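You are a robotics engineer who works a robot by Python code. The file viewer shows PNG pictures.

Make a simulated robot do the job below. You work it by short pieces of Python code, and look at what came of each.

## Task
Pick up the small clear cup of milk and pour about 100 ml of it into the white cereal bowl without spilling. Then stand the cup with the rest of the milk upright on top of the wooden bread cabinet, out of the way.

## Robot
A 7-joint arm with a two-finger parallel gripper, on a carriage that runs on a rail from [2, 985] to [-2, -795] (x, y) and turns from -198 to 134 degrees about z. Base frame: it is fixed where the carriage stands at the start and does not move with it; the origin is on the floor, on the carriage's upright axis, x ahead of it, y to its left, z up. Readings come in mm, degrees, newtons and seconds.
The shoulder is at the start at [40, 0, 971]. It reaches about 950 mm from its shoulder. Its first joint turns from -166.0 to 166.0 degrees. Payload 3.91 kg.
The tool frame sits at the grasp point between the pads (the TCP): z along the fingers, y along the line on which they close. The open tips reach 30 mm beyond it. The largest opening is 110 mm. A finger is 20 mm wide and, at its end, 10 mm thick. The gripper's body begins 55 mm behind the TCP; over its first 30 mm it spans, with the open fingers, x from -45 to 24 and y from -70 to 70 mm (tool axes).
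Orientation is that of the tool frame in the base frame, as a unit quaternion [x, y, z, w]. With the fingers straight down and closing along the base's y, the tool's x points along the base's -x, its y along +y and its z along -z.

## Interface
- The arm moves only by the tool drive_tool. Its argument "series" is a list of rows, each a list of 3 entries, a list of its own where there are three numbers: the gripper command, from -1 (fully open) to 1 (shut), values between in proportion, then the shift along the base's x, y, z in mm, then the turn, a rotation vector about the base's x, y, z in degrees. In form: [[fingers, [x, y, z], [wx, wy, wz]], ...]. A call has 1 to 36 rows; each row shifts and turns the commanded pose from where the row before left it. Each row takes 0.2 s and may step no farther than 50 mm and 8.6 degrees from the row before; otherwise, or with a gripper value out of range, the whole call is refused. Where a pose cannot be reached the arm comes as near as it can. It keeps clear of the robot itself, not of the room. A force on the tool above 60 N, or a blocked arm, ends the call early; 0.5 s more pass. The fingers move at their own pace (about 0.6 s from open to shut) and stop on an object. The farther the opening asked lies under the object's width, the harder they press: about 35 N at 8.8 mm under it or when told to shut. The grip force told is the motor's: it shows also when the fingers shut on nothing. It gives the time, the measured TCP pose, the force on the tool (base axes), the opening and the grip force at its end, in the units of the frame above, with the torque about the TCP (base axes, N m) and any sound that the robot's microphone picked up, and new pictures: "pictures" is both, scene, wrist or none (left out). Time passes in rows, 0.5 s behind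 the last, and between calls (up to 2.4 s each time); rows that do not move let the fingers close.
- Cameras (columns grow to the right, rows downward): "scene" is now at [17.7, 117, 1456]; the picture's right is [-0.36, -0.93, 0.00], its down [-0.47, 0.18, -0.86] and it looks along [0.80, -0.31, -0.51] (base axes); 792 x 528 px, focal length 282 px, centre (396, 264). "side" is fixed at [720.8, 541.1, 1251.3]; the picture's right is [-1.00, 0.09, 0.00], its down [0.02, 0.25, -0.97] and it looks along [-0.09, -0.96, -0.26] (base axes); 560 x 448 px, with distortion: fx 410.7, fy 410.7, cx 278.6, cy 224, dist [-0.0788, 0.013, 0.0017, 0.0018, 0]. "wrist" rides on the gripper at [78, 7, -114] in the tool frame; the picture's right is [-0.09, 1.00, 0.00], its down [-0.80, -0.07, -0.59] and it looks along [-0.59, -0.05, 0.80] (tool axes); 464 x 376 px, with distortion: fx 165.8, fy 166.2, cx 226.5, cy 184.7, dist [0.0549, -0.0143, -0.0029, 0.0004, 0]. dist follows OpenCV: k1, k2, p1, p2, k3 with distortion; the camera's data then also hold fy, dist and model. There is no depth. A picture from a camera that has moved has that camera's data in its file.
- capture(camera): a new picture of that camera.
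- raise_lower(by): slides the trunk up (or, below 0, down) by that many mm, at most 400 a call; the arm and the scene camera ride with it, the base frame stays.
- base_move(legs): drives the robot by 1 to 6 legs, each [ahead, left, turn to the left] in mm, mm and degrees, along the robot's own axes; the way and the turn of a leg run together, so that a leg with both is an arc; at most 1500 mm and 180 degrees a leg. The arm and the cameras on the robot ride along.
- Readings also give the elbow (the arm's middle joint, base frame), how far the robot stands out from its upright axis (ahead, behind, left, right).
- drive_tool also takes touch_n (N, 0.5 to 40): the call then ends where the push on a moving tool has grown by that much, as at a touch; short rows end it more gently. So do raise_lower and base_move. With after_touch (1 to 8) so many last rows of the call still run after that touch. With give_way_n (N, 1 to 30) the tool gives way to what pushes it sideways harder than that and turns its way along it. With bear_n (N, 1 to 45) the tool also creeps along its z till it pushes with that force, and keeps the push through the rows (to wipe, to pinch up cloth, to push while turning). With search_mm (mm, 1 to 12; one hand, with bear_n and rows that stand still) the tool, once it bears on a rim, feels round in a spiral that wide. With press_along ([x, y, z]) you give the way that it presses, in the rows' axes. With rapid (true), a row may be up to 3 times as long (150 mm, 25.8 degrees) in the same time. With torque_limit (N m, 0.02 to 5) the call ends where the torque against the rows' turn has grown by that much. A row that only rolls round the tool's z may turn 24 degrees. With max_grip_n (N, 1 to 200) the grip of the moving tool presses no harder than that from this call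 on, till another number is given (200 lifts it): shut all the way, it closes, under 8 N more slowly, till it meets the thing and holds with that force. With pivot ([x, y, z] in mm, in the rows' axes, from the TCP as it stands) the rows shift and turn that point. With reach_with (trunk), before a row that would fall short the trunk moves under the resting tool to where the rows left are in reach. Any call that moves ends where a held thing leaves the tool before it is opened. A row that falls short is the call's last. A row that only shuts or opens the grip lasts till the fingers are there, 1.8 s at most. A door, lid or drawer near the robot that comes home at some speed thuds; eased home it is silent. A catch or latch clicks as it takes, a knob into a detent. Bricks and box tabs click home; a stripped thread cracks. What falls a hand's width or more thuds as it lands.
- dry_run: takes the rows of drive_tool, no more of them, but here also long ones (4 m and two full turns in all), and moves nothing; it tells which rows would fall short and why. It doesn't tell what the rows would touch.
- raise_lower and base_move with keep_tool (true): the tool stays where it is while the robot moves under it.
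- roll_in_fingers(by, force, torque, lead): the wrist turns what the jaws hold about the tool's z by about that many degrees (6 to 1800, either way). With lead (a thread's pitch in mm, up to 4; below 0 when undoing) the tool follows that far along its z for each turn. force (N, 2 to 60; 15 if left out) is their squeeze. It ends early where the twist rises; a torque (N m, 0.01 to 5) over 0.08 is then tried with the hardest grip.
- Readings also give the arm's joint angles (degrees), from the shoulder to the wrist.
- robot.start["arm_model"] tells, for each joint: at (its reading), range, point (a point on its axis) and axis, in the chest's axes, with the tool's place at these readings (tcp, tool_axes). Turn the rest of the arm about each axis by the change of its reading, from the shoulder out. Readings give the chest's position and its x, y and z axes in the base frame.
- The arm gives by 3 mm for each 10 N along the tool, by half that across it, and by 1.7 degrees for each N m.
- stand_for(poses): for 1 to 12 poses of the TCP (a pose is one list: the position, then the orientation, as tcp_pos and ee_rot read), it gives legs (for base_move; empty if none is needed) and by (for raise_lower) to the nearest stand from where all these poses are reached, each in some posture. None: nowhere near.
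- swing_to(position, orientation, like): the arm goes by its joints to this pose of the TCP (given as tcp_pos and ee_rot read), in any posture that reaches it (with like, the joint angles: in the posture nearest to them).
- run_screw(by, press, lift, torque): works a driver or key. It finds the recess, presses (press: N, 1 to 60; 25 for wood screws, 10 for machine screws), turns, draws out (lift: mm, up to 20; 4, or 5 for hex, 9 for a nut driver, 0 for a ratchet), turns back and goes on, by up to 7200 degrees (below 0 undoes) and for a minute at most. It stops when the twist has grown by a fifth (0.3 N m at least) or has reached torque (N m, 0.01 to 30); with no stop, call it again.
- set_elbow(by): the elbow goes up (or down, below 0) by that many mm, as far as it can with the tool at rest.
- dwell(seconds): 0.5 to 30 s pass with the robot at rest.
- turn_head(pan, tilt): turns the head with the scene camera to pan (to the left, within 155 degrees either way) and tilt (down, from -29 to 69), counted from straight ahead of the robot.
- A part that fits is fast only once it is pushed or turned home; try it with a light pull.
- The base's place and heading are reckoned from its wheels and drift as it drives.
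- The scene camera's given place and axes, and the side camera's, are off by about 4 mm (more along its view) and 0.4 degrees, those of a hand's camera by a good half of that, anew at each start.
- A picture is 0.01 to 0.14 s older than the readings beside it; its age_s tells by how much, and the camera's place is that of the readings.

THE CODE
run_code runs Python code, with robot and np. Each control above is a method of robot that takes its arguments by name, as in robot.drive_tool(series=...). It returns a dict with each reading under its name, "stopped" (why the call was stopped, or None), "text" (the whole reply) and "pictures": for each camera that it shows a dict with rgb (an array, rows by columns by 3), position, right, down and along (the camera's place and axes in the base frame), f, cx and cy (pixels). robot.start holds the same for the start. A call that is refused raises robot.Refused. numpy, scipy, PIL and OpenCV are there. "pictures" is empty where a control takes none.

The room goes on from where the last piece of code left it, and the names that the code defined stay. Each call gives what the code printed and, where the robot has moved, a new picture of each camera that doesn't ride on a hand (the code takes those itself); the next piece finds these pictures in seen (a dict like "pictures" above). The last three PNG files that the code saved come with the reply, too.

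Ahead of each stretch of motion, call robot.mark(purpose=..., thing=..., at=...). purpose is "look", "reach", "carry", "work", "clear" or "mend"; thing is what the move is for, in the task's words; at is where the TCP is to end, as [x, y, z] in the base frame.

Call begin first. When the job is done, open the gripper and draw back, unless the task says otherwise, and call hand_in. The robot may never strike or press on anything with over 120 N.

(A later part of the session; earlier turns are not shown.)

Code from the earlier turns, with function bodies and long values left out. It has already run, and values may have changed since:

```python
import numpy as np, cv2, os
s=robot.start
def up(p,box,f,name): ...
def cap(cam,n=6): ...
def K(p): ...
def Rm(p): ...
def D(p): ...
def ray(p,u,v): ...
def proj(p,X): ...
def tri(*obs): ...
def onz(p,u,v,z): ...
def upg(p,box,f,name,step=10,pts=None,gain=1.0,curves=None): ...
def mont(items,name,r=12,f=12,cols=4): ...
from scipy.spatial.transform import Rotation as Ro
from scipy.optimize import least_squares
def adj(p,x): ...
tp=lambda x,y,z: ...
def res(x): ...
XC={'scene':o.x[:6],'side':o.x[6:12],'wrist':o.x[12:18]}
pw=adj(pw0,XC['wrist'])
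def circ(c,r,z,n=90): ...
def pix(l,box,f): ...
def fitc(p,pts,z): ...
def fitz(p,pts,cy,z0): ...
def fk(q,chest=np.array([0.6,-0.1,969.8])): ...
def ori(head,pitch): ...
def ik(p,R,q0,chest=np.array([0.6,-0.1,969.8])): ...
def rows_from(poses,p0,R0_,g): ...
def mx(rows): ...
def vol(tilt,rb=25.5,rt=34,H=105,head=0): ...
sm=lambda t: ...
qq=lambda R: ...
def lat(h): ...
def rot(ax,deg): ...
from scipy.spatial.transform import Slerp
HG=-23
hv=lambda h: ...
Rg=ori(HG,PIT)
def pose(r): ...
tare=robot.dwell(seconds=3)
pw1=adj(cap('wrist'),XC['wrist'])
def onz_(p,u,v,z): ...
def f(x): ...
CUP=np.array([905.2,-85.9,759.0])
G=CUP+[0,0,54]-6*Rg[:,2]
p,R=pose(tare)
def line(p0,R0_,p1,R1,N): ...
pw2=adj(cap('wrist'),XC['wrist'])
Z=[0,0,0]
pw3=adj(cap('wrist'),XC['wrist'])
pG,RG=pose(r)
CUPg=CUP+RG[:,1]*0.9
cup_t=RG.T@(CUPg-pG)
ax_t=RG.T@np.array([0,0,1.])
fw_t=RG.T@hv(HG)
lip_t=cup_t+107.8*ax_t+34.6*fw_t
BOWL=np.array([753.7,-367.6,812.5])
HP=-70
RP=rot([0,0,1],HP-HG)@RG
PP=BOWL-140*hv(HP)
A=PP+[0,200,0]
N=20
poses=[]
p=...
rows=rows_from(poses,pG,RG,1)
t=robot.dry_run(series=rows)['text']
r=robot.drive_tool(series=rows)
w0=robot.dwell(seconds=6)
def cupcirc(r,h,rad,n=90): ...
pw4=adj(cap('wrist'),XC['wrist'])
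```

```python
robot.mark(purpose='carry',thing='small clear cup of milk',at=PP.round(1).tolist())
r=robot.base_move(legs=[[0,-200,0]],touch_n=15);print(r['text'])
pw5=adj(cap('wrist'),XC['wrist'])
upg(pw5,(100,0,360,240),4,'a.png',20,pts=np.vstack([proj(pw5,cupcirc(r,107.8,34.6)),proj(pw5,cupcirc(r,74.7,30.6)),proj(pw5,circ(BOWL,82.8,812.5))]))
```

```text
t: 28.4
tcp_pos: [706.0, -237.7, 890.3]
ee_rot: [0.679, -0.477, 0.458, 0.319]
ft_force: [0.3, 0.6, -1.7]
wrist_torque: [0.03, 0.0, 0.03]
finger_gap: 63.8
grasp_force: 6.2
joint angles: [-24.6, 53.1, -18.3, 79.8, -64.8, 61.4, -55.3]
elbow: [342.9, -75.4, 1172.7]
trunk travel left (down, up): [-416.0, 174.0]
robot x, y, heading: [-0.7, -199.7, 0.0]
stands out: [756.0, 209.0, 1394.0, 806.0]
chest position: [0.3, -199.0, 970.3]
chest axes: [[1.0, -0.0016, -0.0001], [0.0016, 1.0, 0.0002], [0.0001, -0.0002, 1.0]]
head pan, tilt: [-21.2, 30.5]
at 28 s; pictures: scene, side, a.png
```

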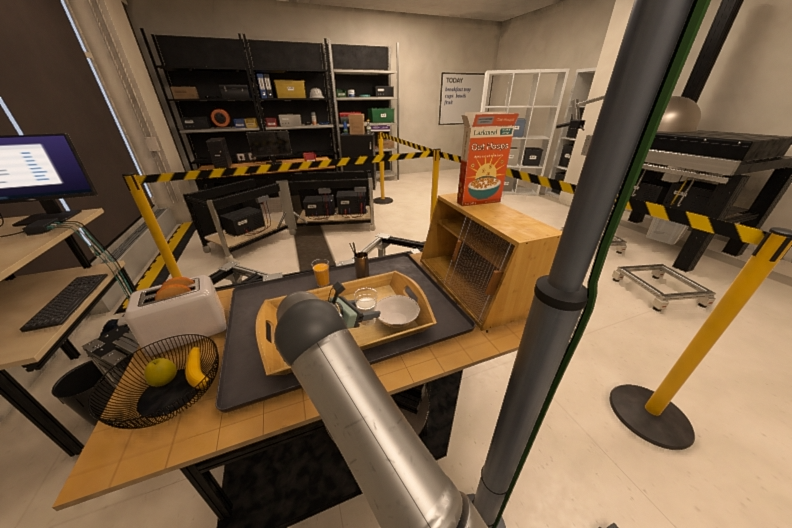

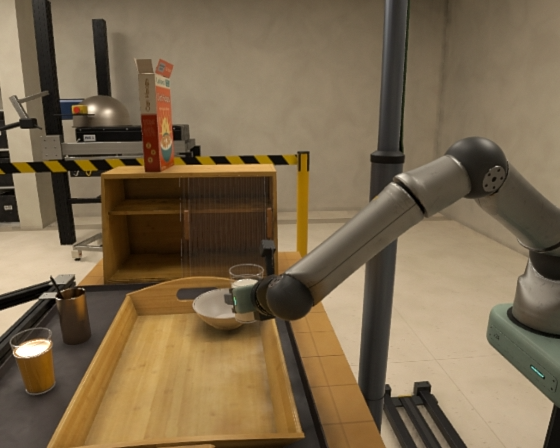

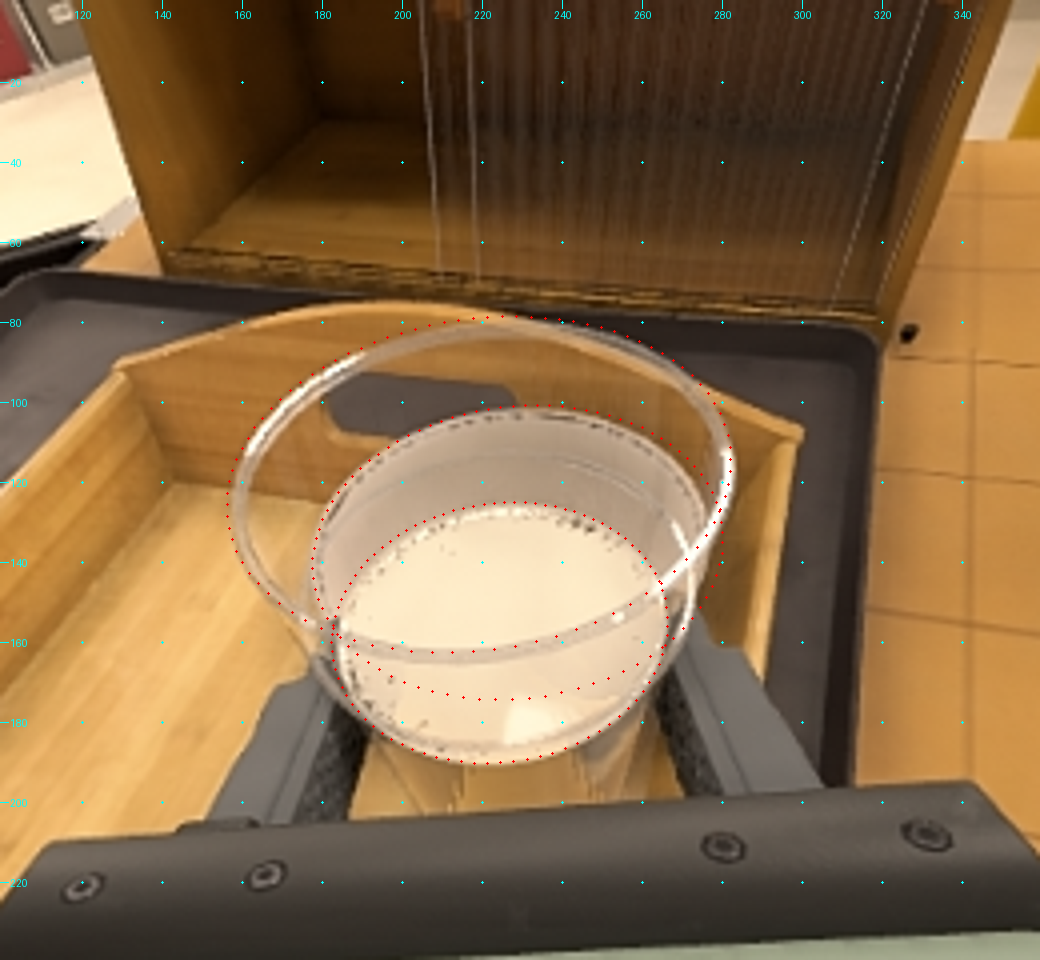

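```python
BOWL=np.array([755.5,-366.5,812.5])
pS,RS=pose(r);lip0=pS+RS@lip_t
from scipy.interpolate import PchipInterpolator as Pc
d0=(BOWL-lip0)@hv(HP);l0=(lip0-BOWL)@lat(HP)
ts=[0,20,40,46,56,66,76]
dF=Pc(ts,[d0,65,40,36,32,28,26]);zF=Pc(ts,[lip0[2],905,871,864,854,846,840]);lF=Pc(ts,[l0,l0/2,0,0,0,0,0])
def pp_(t):
    R=rot(lat(HP),t)@RP;lip=BOWL-dF(t)*hv(HP)+lF(t)*lat(HP);lip[2]=zF(t);return lip-R@lip_t,R
def tilt(r): return np.degrees(np.arccos((pose(r)[1]@ax_t)[2]))
from scipy.spatial import cKDTree
rimT=cKDTree(circ(BOWL,83,812.5,360))
for t in range(0,75,6):
    p,R=pp_(t);fake={'tcp_pos':p,'ee_rot':qq(R)}
    C=np.vstack([cupcirc(fake,h,27+8.5*h/108) for h in range(0,109,3)])
    F=np.array([[x,y,z] for x in(-12,12) for y in(-45,-32,32,45) for z in range(-50,31,5)])@R.T+p
    print(t,p.round(),rimT.query(C)[0].min().round(1),rimT.query(F)[0].min().round(1),C[:,2].min().round())
N=18
rows=rows_from([pp_(40*sm(i/N)) for i in range(1,N+1)],pS,RS,1)
t=robot.dry_run(series=rows_from([pp_(t) for t in range(4,76,4)],pS,RS,1))['text'];print(t);assert 'every row' in t
robot.mark(purpose='work',thing='pour about 100 ml of milk into the white cereal bowl',at=pp_(66)[0].round(1).tolist())
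r=robot.drive_tool(series=rows);print(r['text'],tilt(r),pp_(40)[0])
w1=robot.dwell(seconds=5);print(w1['mean force'])
def look(r,name='a.png'):
    p=adj(cap('wrist',1),XC['wrist'])
    upg(p,(100,0,360,240),4,name,20,pts=np.vstack([proj(p,cupcirc(r,107.8,34.6)),proj(p,circ(BOWL,81,812.5))]));return p
pw6=look(w1)
```

```text
0 [ 706. -238.  890.] 31.0 65.7 835.0
6 [ 708. -242.  883.] 25.4 56.6 825.0
12 [ 710. -247.  877.] 23.6 48.8 816.0
18 [ 712. -251.  871.] 21.9 42.3 808.0
24 [ 714. -256.  867.] 19.0 36.8 802.0
30 [ 716. -260.  862.] 15.0 31.7 797.0
36 [ 719. -265.  859.] 11.1 27.3 794.0
42 [ 720. -269.  857.] 9.1 23.0 793.0
48 [ 721. -271.  857.] 9.1 20.9 795.0
54 [ 722. -273.  858.] 9.8 19.8 799.0
60 [ 723. -276.  860.] 10.8 19.6 803.0
66 [ 724. -279.  862.] 12.3 20.3 809.0
72 [ 725. -283.  865.] 14.8 21.9 816.0
every row is in reach
t: 32.2
tcp_pos: [720.1, -267.6, 855.7]
ee_rot: [0.794, -0.558, 0.199, 0.137]
ft_force: [-0.5, -1.5, -2.9]
wrist_torque: [0.02, -0.01, -0.02]
finger_gap: 63.8
grasp_force: 6.1
joint angles: [0.2, 50.2, 3.9, 70.0, -36.2, 56.1, -88.2]
elbow: [355.9, -197.8, 1184.2]
joints allow a turn about the tool's z of: [310.0, -90.0]
trunk travel left (down, up): [-416.0, 174.0]
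robot x, y, heading: [-0.7, -199.5, 0.0]
stands out: [770.0, 209.0, 1394.0, 806.0]
chest position: [0.2, -198.8, 970.4]
chest axes: [[1.0, -0.0016, 0.0], [0.0016, 1.0, 0.0001], [0.0, -0.0001, 1.0]]
head pan, tilt: [-21.2, 30.5] 39.982408648475975 [ 719.53686844 -267.52771608  857.26470263]
[-0.01, -0.02, -2.33]
at 37 s; pictures: scene, side, a.png
```

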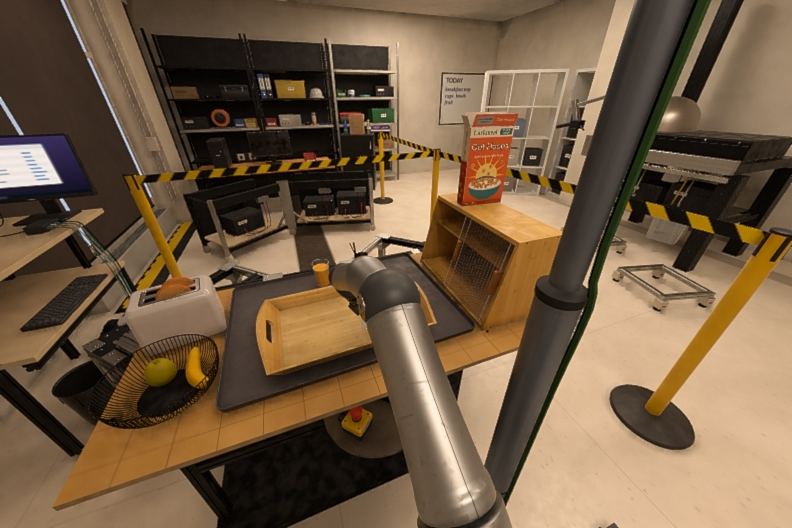

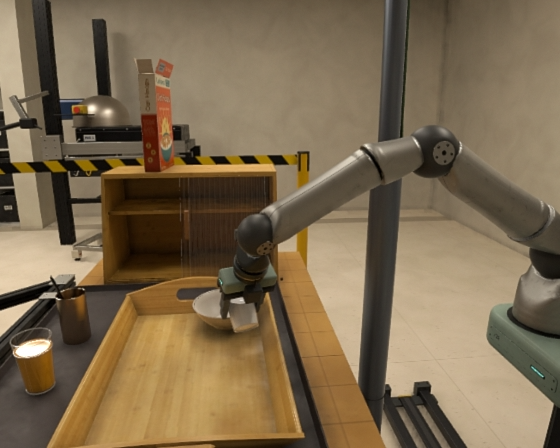

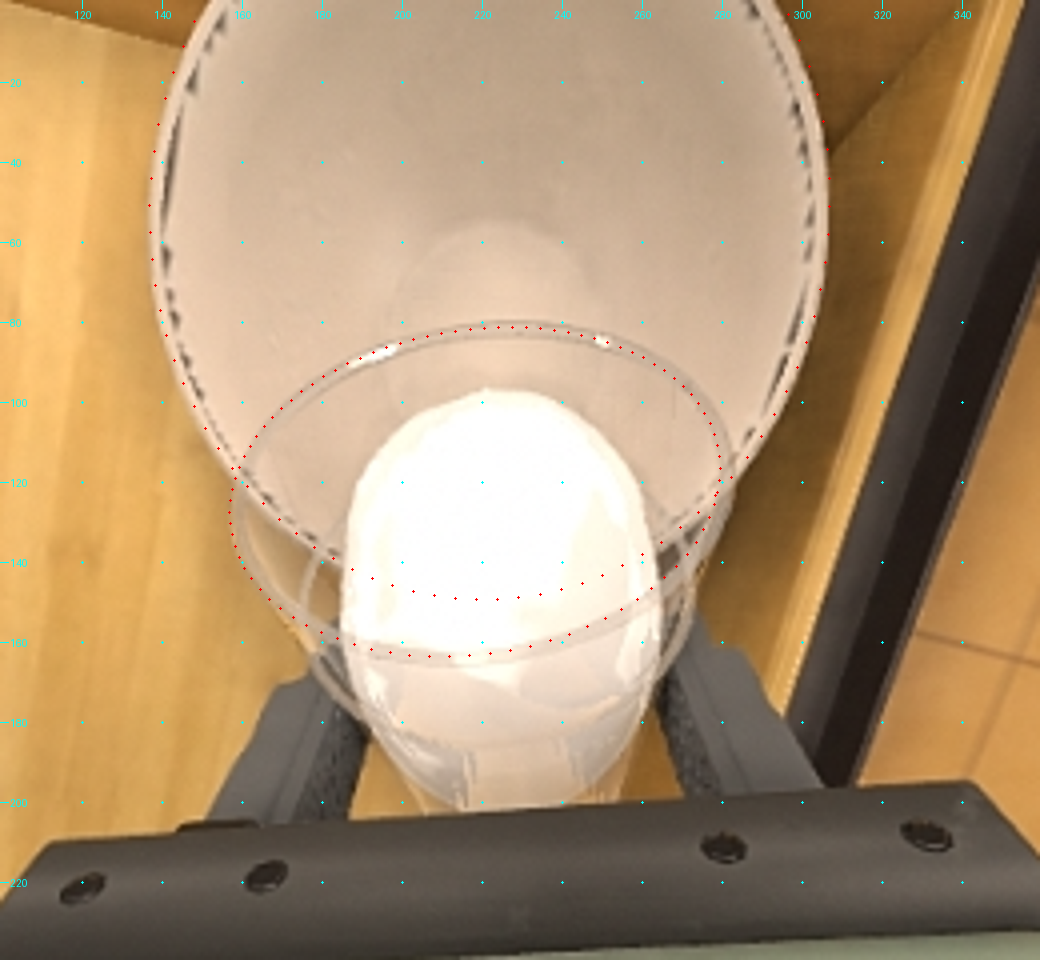

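```python
RB,RT,H0,H1=24.9,33.3,3.0,107.8
rin=lambda h:RB+(RT-RB)*(h-H0)/(H1-H0)
def V(hc,t):
    z=np.linspace(H0,H1,800);r=rin(z);tt=np.tan(np.radians(max(t,1e-3)))
    d=np.clip((z-hc)/tt/r,-1,1);return np.trapezoid(r*r*(np.arccos(d)-d*np.sqrt(1-d*d)),z)/1000
from scipy.optimize import brentq
def outline(r,v,n=90):
    t=tilt(r);hc=brentq(lambda h:V(h,t)-v,-100,200);tt=np.tan(np.radians(t));a=np.linspace(0,2*np.pi,n,endpoint=False);k=(RT-RB)/(H1-H0)
    h=(hc+rin(0)*np.cos(a)*tt)/(1-k*np.cos(a)*tt);ok=h>H0;h=h[ok][:,None];a=a[ok][:,None];p,R=pose(r)
    return (cup_t+h*ax_t+rin(h)*(np.cos(a)*fw_t+np.sin(a)*np.cross(ax_t,fw_t)))@R.T+p
V0=V(74.7,0);print(V0,[(t,round(V0-V(H1-RT*np.tan(np.radians(t)),t))) for t in range(44,74,1)])
upg(pw6,(150,70,300,210),7,'a.png',10,pts=proj(pw6,outline(w1,V0)),gain=.9)
sd6=adj(cap('side'),XC['side'])
upg(sd6,(180,270,280,350),10,'b.png',10,pts=np.vstack([proj(sd6,outline(w1,V0)),proj(sd6,cupcirc(w1,0,27))]))
```

```text
174.31600975554738 [(44, -6), (45, -3), (46, 0), (47, 3), (48, 7), (49, 10), (50, 14), (51, 18), (52, 22), (53, 26), (54, 30), (55, 34), (56, 39), (57, 44), (58, 48), (59, 53), (60, 59), (61, 64), (62, 70), (63, 76), (64, 82), (65, 88), (66, 94), (67, 99), (68, 105), (69, 111), (70, 116), (71, 121), (72, 127), (73, 132)]
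at 37 s; pictures: a.png, b.png
```

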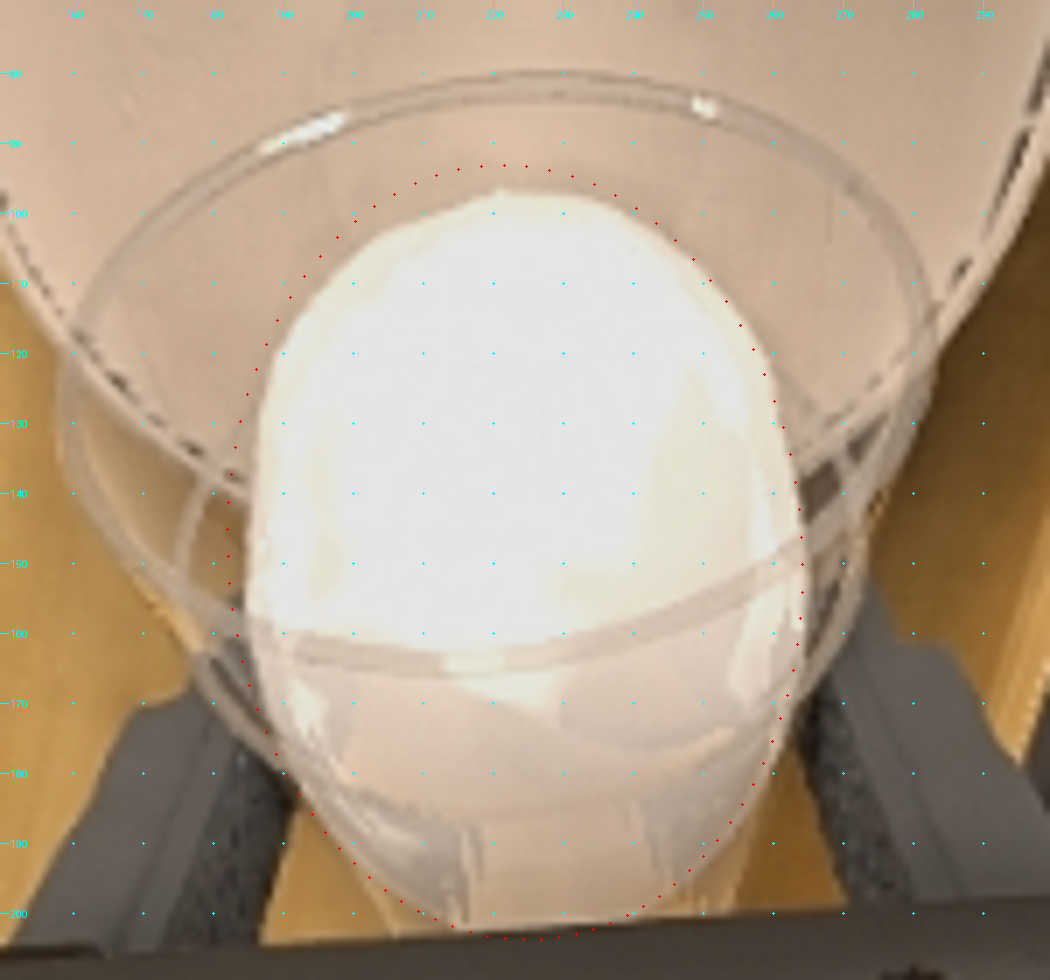

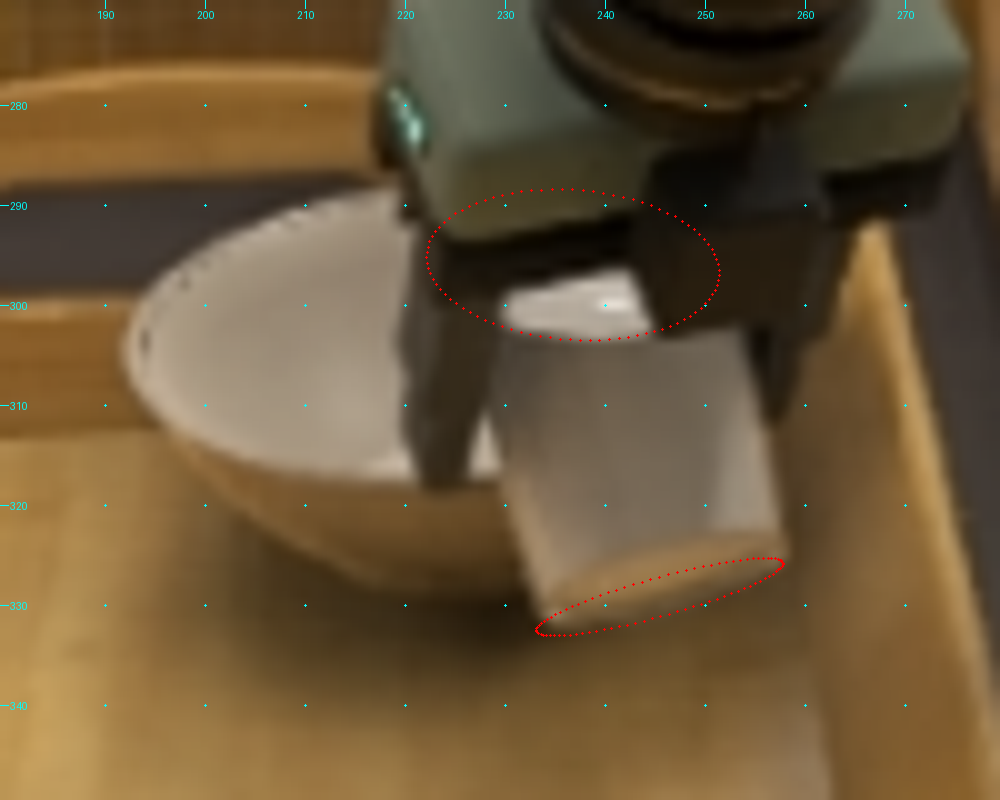

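```python
def tilt_rows(a,b,N):
    w=np.minimum(1,np.minimum(np.arange(1,N+1),np.arange(N,0,-1))/3);u=np.cumsum(w)/w.sum()
    return rows_from([pp_(a+(b-a)*x) for x in u],*pp_(a),1)
robot.mark(purpose='work',thing='pour about 100 ml of milk into the white cereal bowl',at=pp_(64)[0].round(1).tolist())
r=robot.drive_tool(series=tilt_rows(40,64,22));print(r['text'],tilt(r),pp_(64)[0])
pw7=look(r,'a.png')
w2=robot.dwell(seconds=3);print(w2['mean force'],tilt(w2))
pw8=look(w2,'b.png')
```

```text
t: 41.8
tcp_pos: [724.0, -277.3, 861.9]
ee_rot: [0.819, -0.573, 0.028, 0.019]
ft_force: [-0.2, -0.9, -2.6]
wrist_torque: [0.01, 0.01, 0.0]
finger_gap: 63.8
grasp_force: 5.4
joint angles: [13.4, 55.8, 17.4, 56.3, -19.1, 68.6, -106.8]
elbow: [369.4, -265.8, 1154.6]
joints allow a turn about the tool's z of: [310.0, -70.0]
trunk travel left (down, up): [-416.0, 174.0]
robot x, y, heading: [-0.7, -199.5, 0.0]
stands out: [783.0, 209.0, 1394.0, 806.0]
chest position: [0.4, -198.8, 970.3]
chest axes: [[1.0, -0.0016, -0.0002], [0.0016, 1.0, 0.0002], [0.0002, -0.0002, 1.0]]
head pan, tilt: [-21.2, 30.5] 64.0632151229251 [ 723.44609515 -278.26822819  861.43883474]
[0.08, 0.02, -1.58] 64.15717869508077
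at 46 s; pictures: scene, side, a.png, b.png
```

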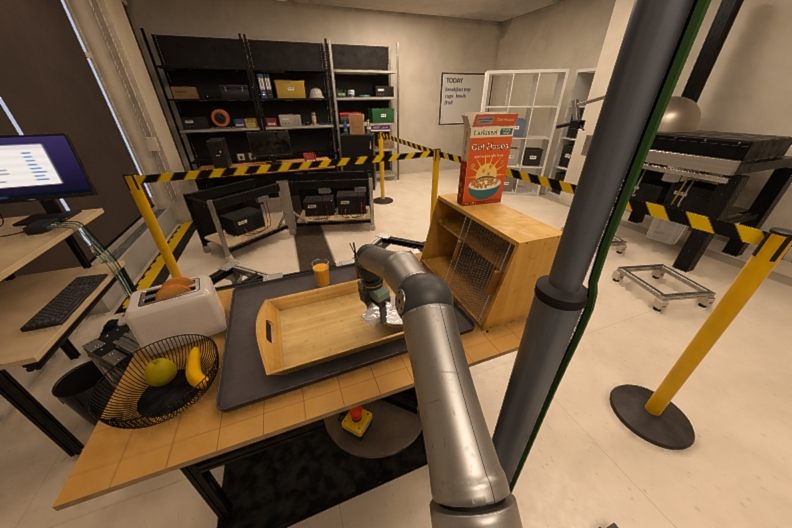

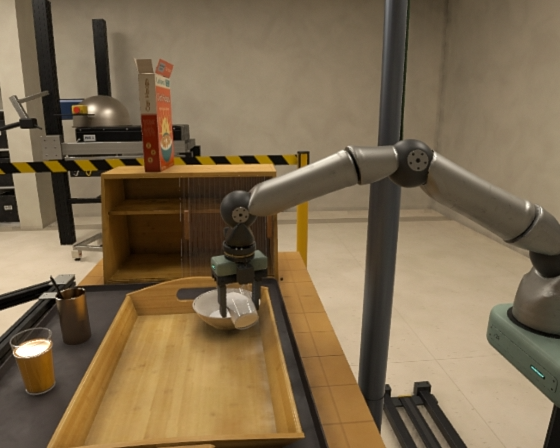

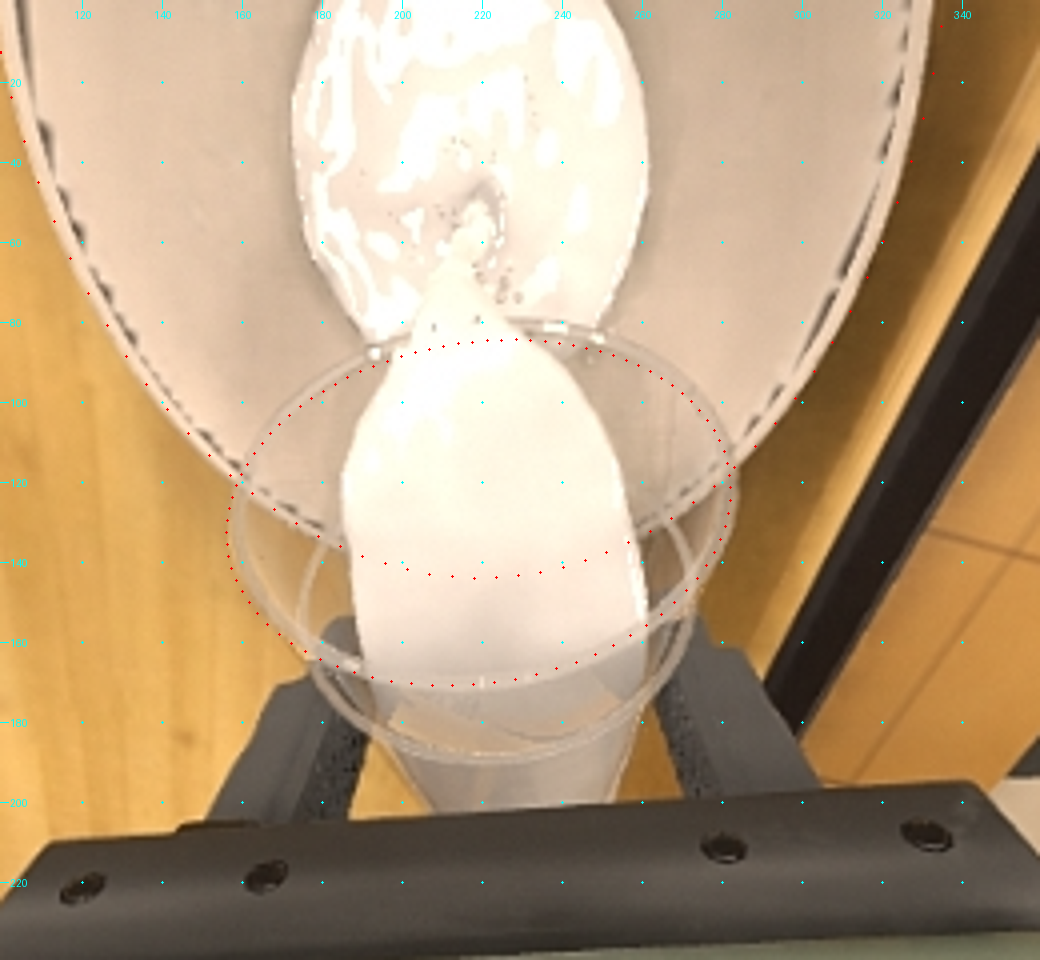

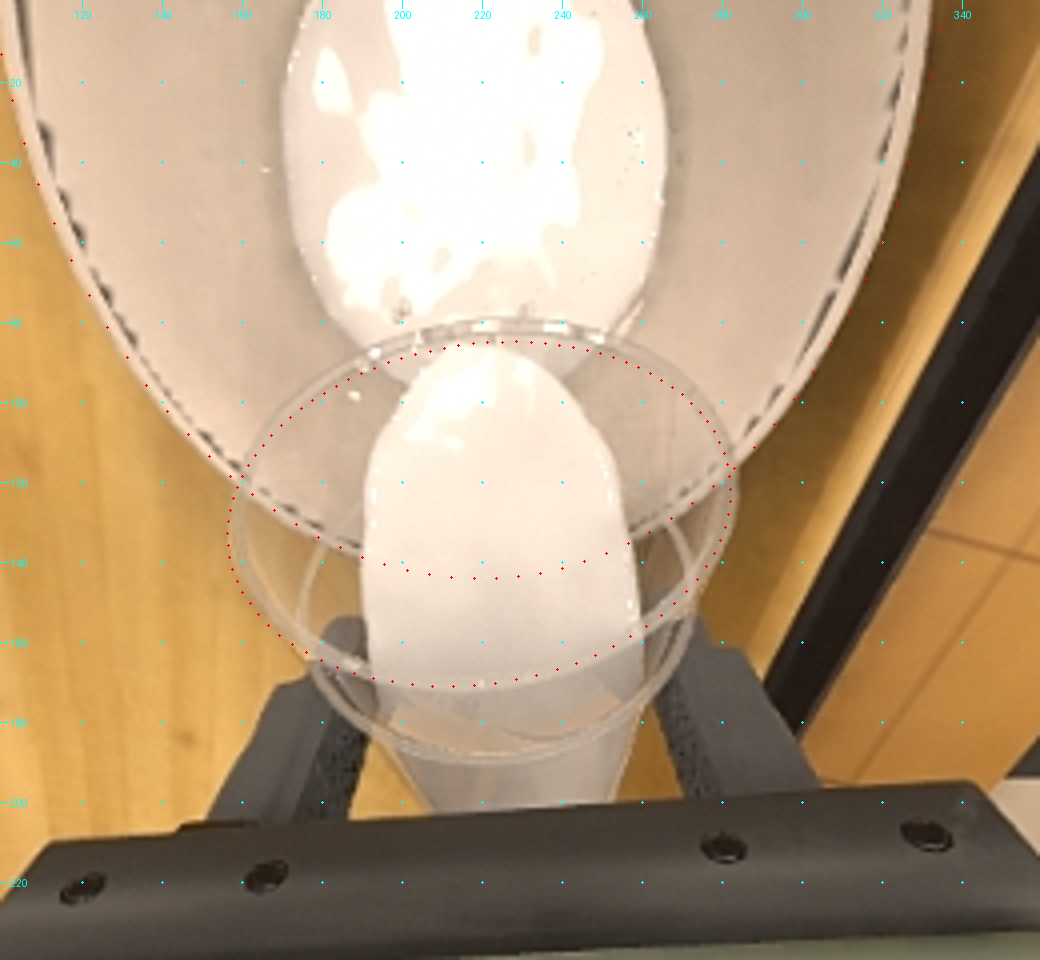

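```python
prs=[(pw,s),(pw1,tare),(pw4,w0),(pw6,w1),(pw8,w2)]
cp=np.mean([pose(r_)[1].T@(p_['position']-pose(r_)[0]) for p_,r_ in prs],0)
cR=Ro.from_matrix([Rm(p_)@pose(r_)[1] for p_,r_ in prs]).mean().as_matrix()
def toolcam(p):
    q=dict(p);q['position']=cp;q['right'],q['down'],q['along']=cR;return q
print(cp)
pw9=adj(cap('wrist'),XC['wrist']);sd9=adj(cap('side'),XC['side'])
upg(pw9,(150,70,300,210),7,'a.png',10,gain=.9)
upg(pw4,(150,70,300,210),7,'b.png',10,gain=.9)
upg(sd9,(180,270,280,350),10,'c.png',10,pts=np.vstack([proj(sd9,cupcirc(w2,0,27))]))
```

```text
[  76.51504478    7.66604044 -112.69491032]
at 49 s; pictures: a.png, b.png, c.png
```

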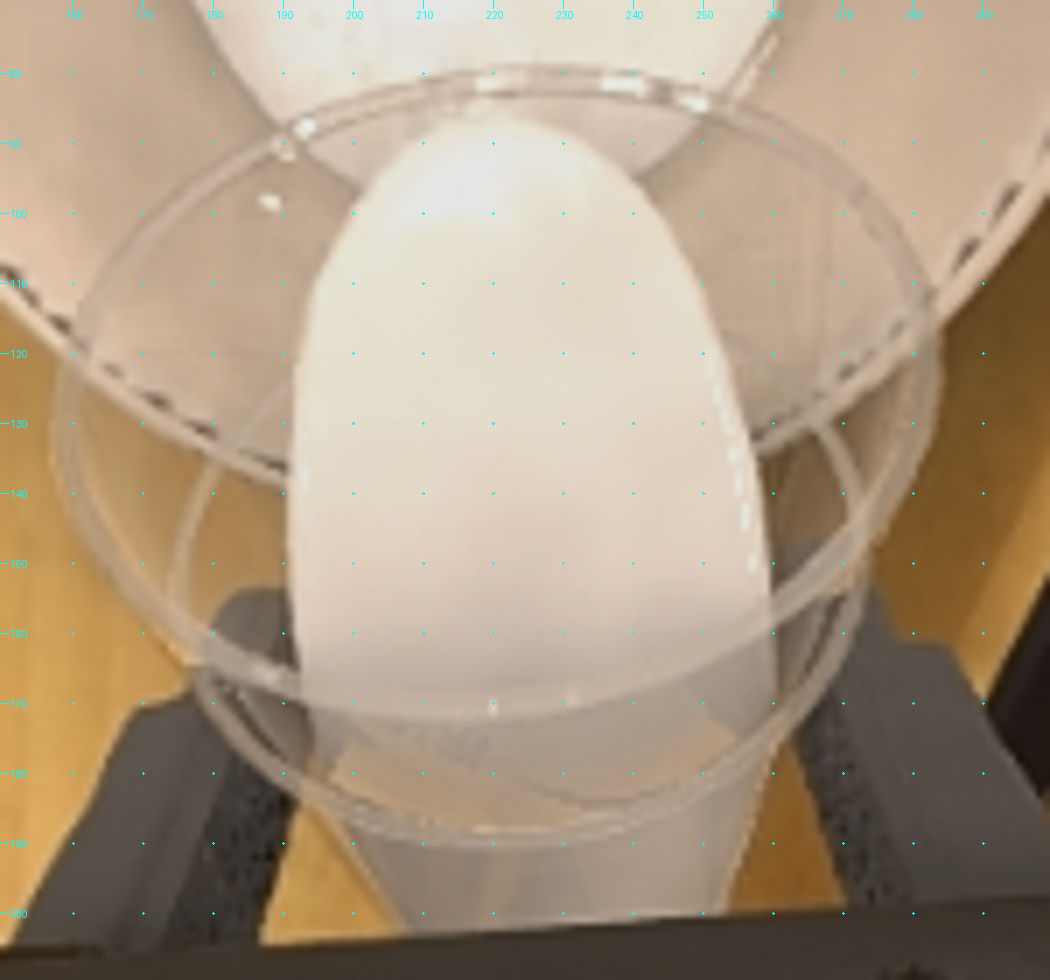

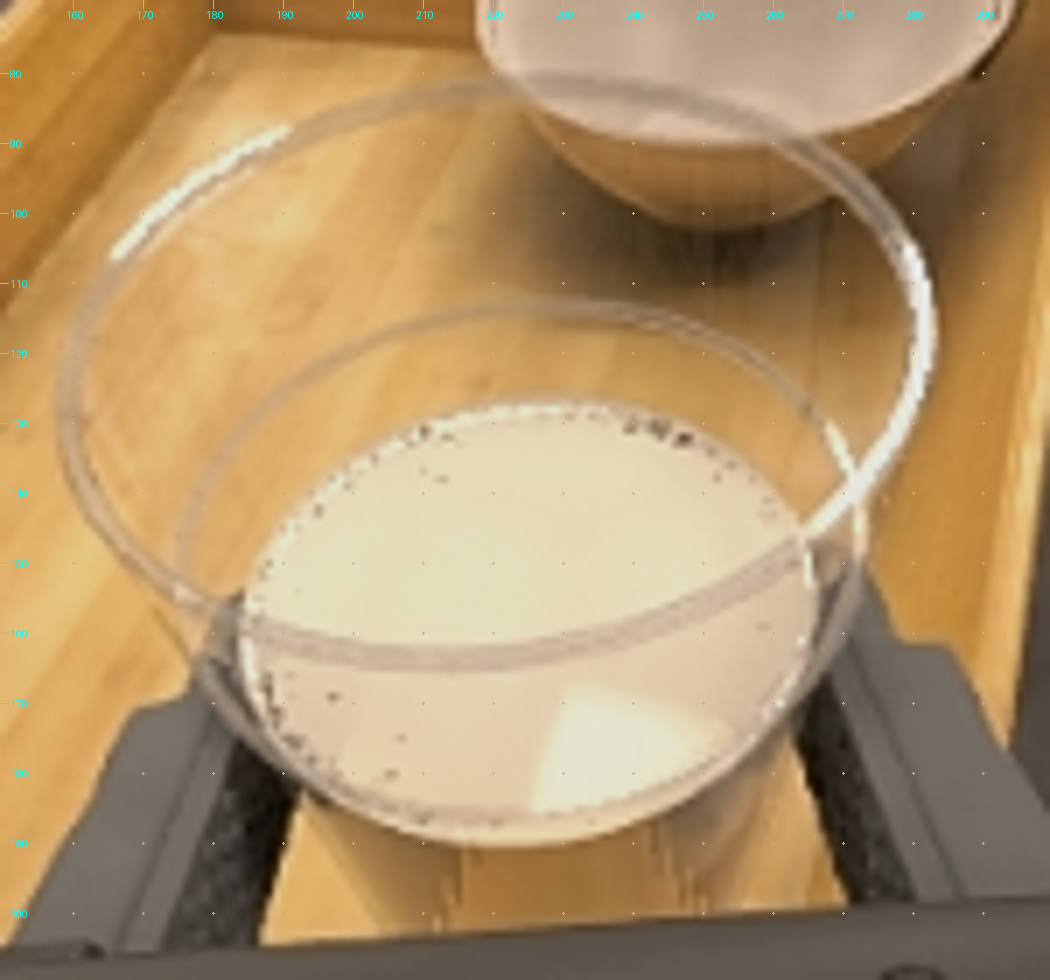

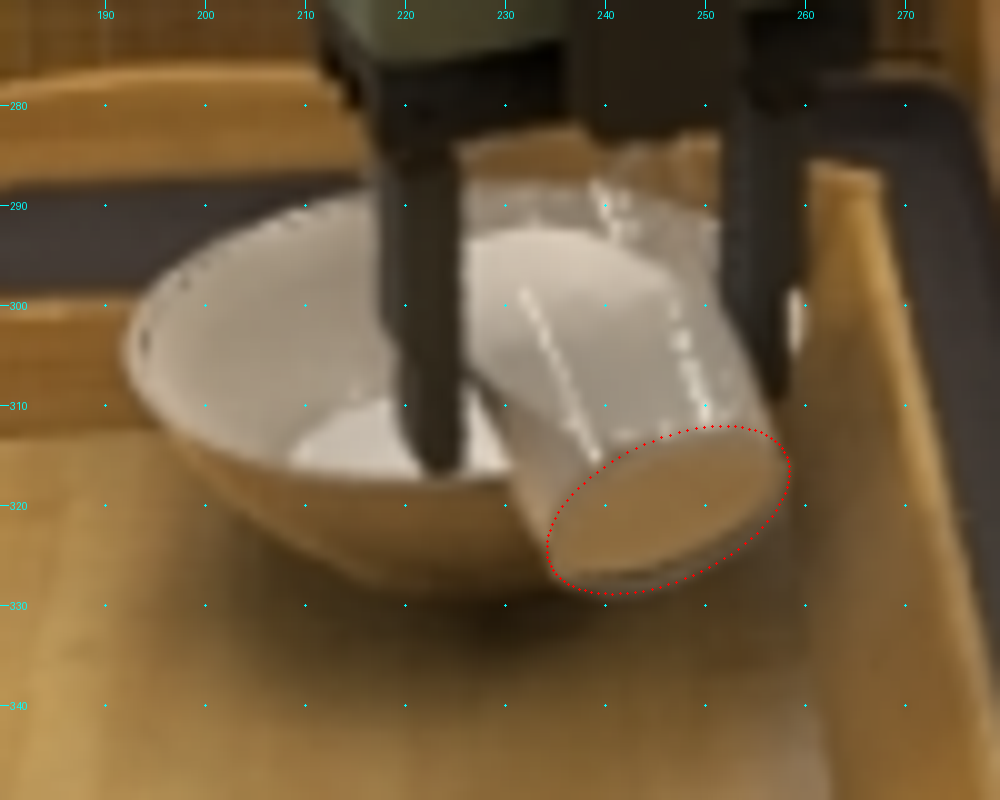

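```python
B=(150,70)
rimA=pix([(68,400),(85,310),(130,240),(200,178),(300,130),(420,93),(540,82),(640,90),(740,120),(830,170),(900,245),(925,325),(905,410),(860,487),(780,560),(680,613),(560,648),(450,659),(340,650),(260,630),(140,563),(88,490)],B,7)
ringA=pix([(540,307),(420,326),(300,385),(215,470),(182,550),(650,320),(740,355),(830,430),(860,530),(830,660),(700,765),(600,803),(500,816),(400,805),(240,725)],B,7)
rimB=pix([(66,430),(78,340),(125,250),(200,185),(305,127),(400,97),(490,83),(620,84),(700,102),(800,152),(880,225),(925,340),(912,435),(860,530),(780,603),(680,660),(570,695),(460,705),(360,697),(265,675),(140,595),(85,510)],B,7)
ringB=pix([(215,465),(185,540),(180,600),(825,435),(855,500),(850,610),(810,690),(700,780),(600,823),(500,836),(400,828),(300,783),(230,715)],B,7)
def cupT(x):
    Q=rot([0,1,0],x[3]);piv=cup_t+63*ax_t
    return piv+x[:3]+Q@(cup_t-piv),Q@ax_t,Q@fw_t
def fitcup(p,rim,ring):
    q=toolcam(p)
    def f(x):
        c,a,_=cupT(x);r=[]
        for pts,h,rad in((rim,107.8,34.6),(ring,84.8,33.0)):
            for u,v in pts:
                o,d=ray(q,u,v);cc=c+h*a;P=o+d*((cc-o)@a)/(d@a);r.append(np.linalg.norm(P-cc)-rad)
        return r
    o=least_squares(f,np.zeros(4));return o.x,np.sqrt(2*o.cost/len(o.fun))
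xA,e=fitcup(pw4,rimA,ringA);print(xA.round(2),e)
xB,e=fitcup(pw9,rimB,ringB);print(xB.round(2),e)
for x in(xA,xB):print(np.degrees(np.arccos((pose(w2)[1]@cupT(x)[1])[2])))
# milk disc in the bowl
pts=pix([(300,0),(285,80),(283,150),(297,240),(330,320),(400,385),(570,385),(630,320),(660,220),(667,150),(657,70),(632,0)],(100,0),4)
for z in(772,775,778,781,784):print(z,fitc(pw8,pts,z))
bf=pix([(385,320),(410,270),(470,225),(510,219),(560,240),(590,290),(390,400)],(100,0),4)
for z in(760,763,766):print(z,fitc(pw6,bf,z))
```

```text
[0.39 0.58 1.16 0.01] 0.39156657806164474
[0.05 0.54 1.67 3.04] 0.29975551474506423
64.14577375259618
61.1161818852361
772 (array([ 755.6, -363.2,   45. ]), np.float64(0.73))
775 (array([ 755.3, -362.9,   44.4]), np.float64(0.7))
778 (array([ 755.1, -362.6,   43.7]), np.float64(0.72))
781 (array([ 754.9, -362.4,   43.1]), np.float64(0.7))
784 (array([ 754.7, -362.1,   42.4]), np.float64(0.68))
760 (array([ 756.3, -365. ,   35.8]), np.float64(0.8))
763 (array([ 755.8, -364. ,   35.3]), np.float64(0.79))
766 (array([ 755.3, -363. ,   34.8]), np.float64(0.78))
at 49 s; pictures: none, as the robot has not moved
```

```python
mp=pix([(288,458),(305,432),(345,410),(390,398)],(180,270),10)
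for z in(772,775,778,781,784):
    P=np.array([onz_(sd9,u,v,z) for u,v in mp]);print(z,np.hypot(P[:,0]-753.7,P[:,1]+367.6).round(1))
def outT(x,R,v,n=90):
    c,a_,f_=cupT(x);t=np.degrees(np.arccos((R@a_)[2]))*np.sign(-(R@f_)[2]);hc=brentq(lambda h:V(h,abs(t))-v,-100,200);tt=np.tan(np.radians(t));a=np.linspace(0,2*np.pi,n,endpoint=False);k=(RT-RB)/(H1-H0)
    h=(hc+rin(0)*np.cos(a)*tt)/(1-k*np.cos(a)*tt);ok=h>H0;h=h[ok][:,None];a=a[ok][:,None]
    return c+h*a_+rin(h)*(np.cos(a)*f_+np.sin(a)*np.cross(a_,f_))
q9=toolcam(pw9);q6=toolcam(pw6)
upg(pw9,(150,70,300,210),7,'a.png',10,gain=.9,pts=np.vstack([proj(q9,outT(xB,pose(w2)[1],V0-65))]))
upg(pw6,(150,70,300,210),7,'b.png',10,gain=.9,pts=np.vstack([proj(q6,outT(xA,pose(w1)[1],V0))]))
```

```text
772 [47.  49.3 49.2 47.7]
775 [45.3 46.  44.7 42.3]
778 [44.4 43.4 40.4 37. ]
781 [44.2 41.4 36.7 32. ]
784 [44.7 40.1 33.6 27.4]
at 49 s; pictures: a.png, b.png
```

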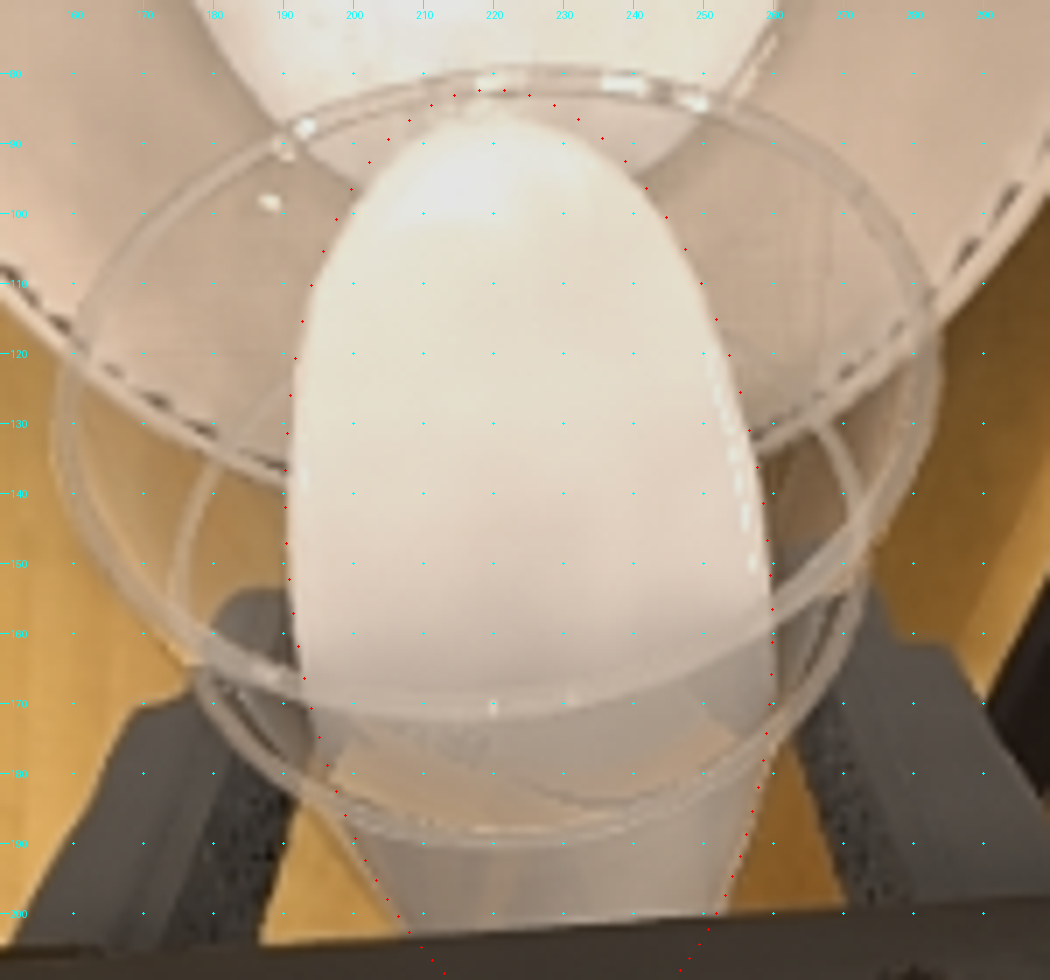

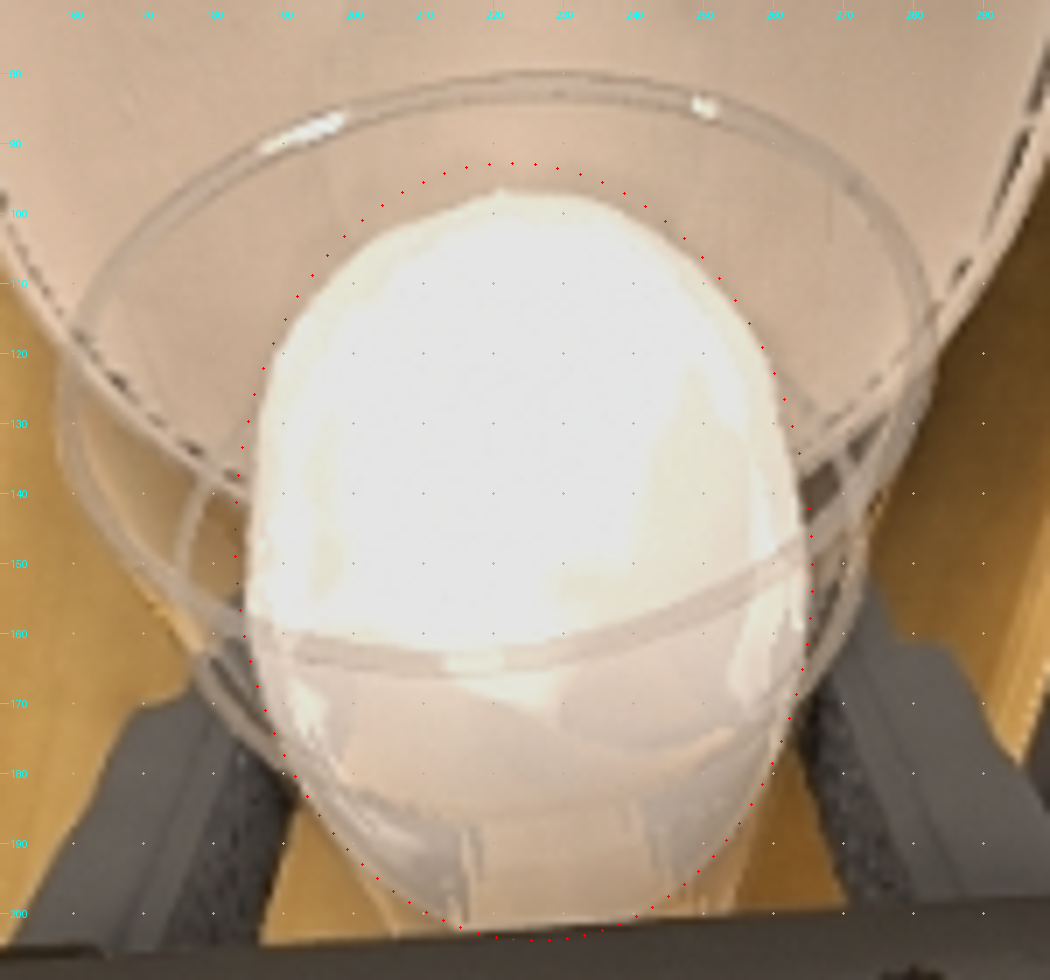

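```python
robot.mark(purpose='work',thing='pour about 100 ml of milk into the white cereal bowl',at=pp_(70.3)[0].round(1).tolist())
r=robot.drive_tool(series=tilt_rows(64,70.3,6));print(r['stopped'],tilt(r))
pw10=adj(cap('wrist',1),XC['wrist'])
robot.dwell(seconds=1.5)
w3=robot.dwell(seconds=4);print(w3['text'],tilt(w3))
pw11=adj(cap('wrist',3),XC['wrist']);sd11=adj(cap('side',3),XC['side'])
upg(pw10,(100,0,360,240),3,'a.png',20,gain=.9)
upg(pw11,(150,0,300,210),6,'b.png',10,gain=.9,pts=np.vstack([proj(q9,outT(xB,pose(w3)[1],V0-100)),rimB]))
upg(sd11,(180,270,280,350),10,'c.png',10)
```

```text
None 70.42879708703069
t: 56.6
tcp_pos: [724.4, -282.7, 865.1]
ee_rot: [0.819, -0.573, -0.015, -0.013]
ft_force: [-0.4, 0.6, -1.4]
mean force: [0.16, 0.06, -1.33]
wrist_torque: [-0.04, -0.03, 0.02]
finger_gap: 63.6
grasp_force: 4.9
joint angles: [15.9, 58.1, 20.1, 51.6, -15.4, 73.2, -110.3]
elbow: [370.8, -281.4, 1140.5]
trunk travel left (down, up): [-416.0, 174.0]
robot x, y, heading: [-0.7, -199.5, 0.0]
stands out: [787.0, 209.0, 1394.0, 806.0]
chest position: [0.2, -198.7, 970.3]
chest axes: [[1.0, -0.0016, -0.0001], [0.0016, 1.0, 0.0], [0.0001, 0.0, 1.0]]
head pan, tilt: [-21.2, 30.5] 70.20353573440745
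at 57 s; pictures: scene, side, a.png, b.png, c.png
```

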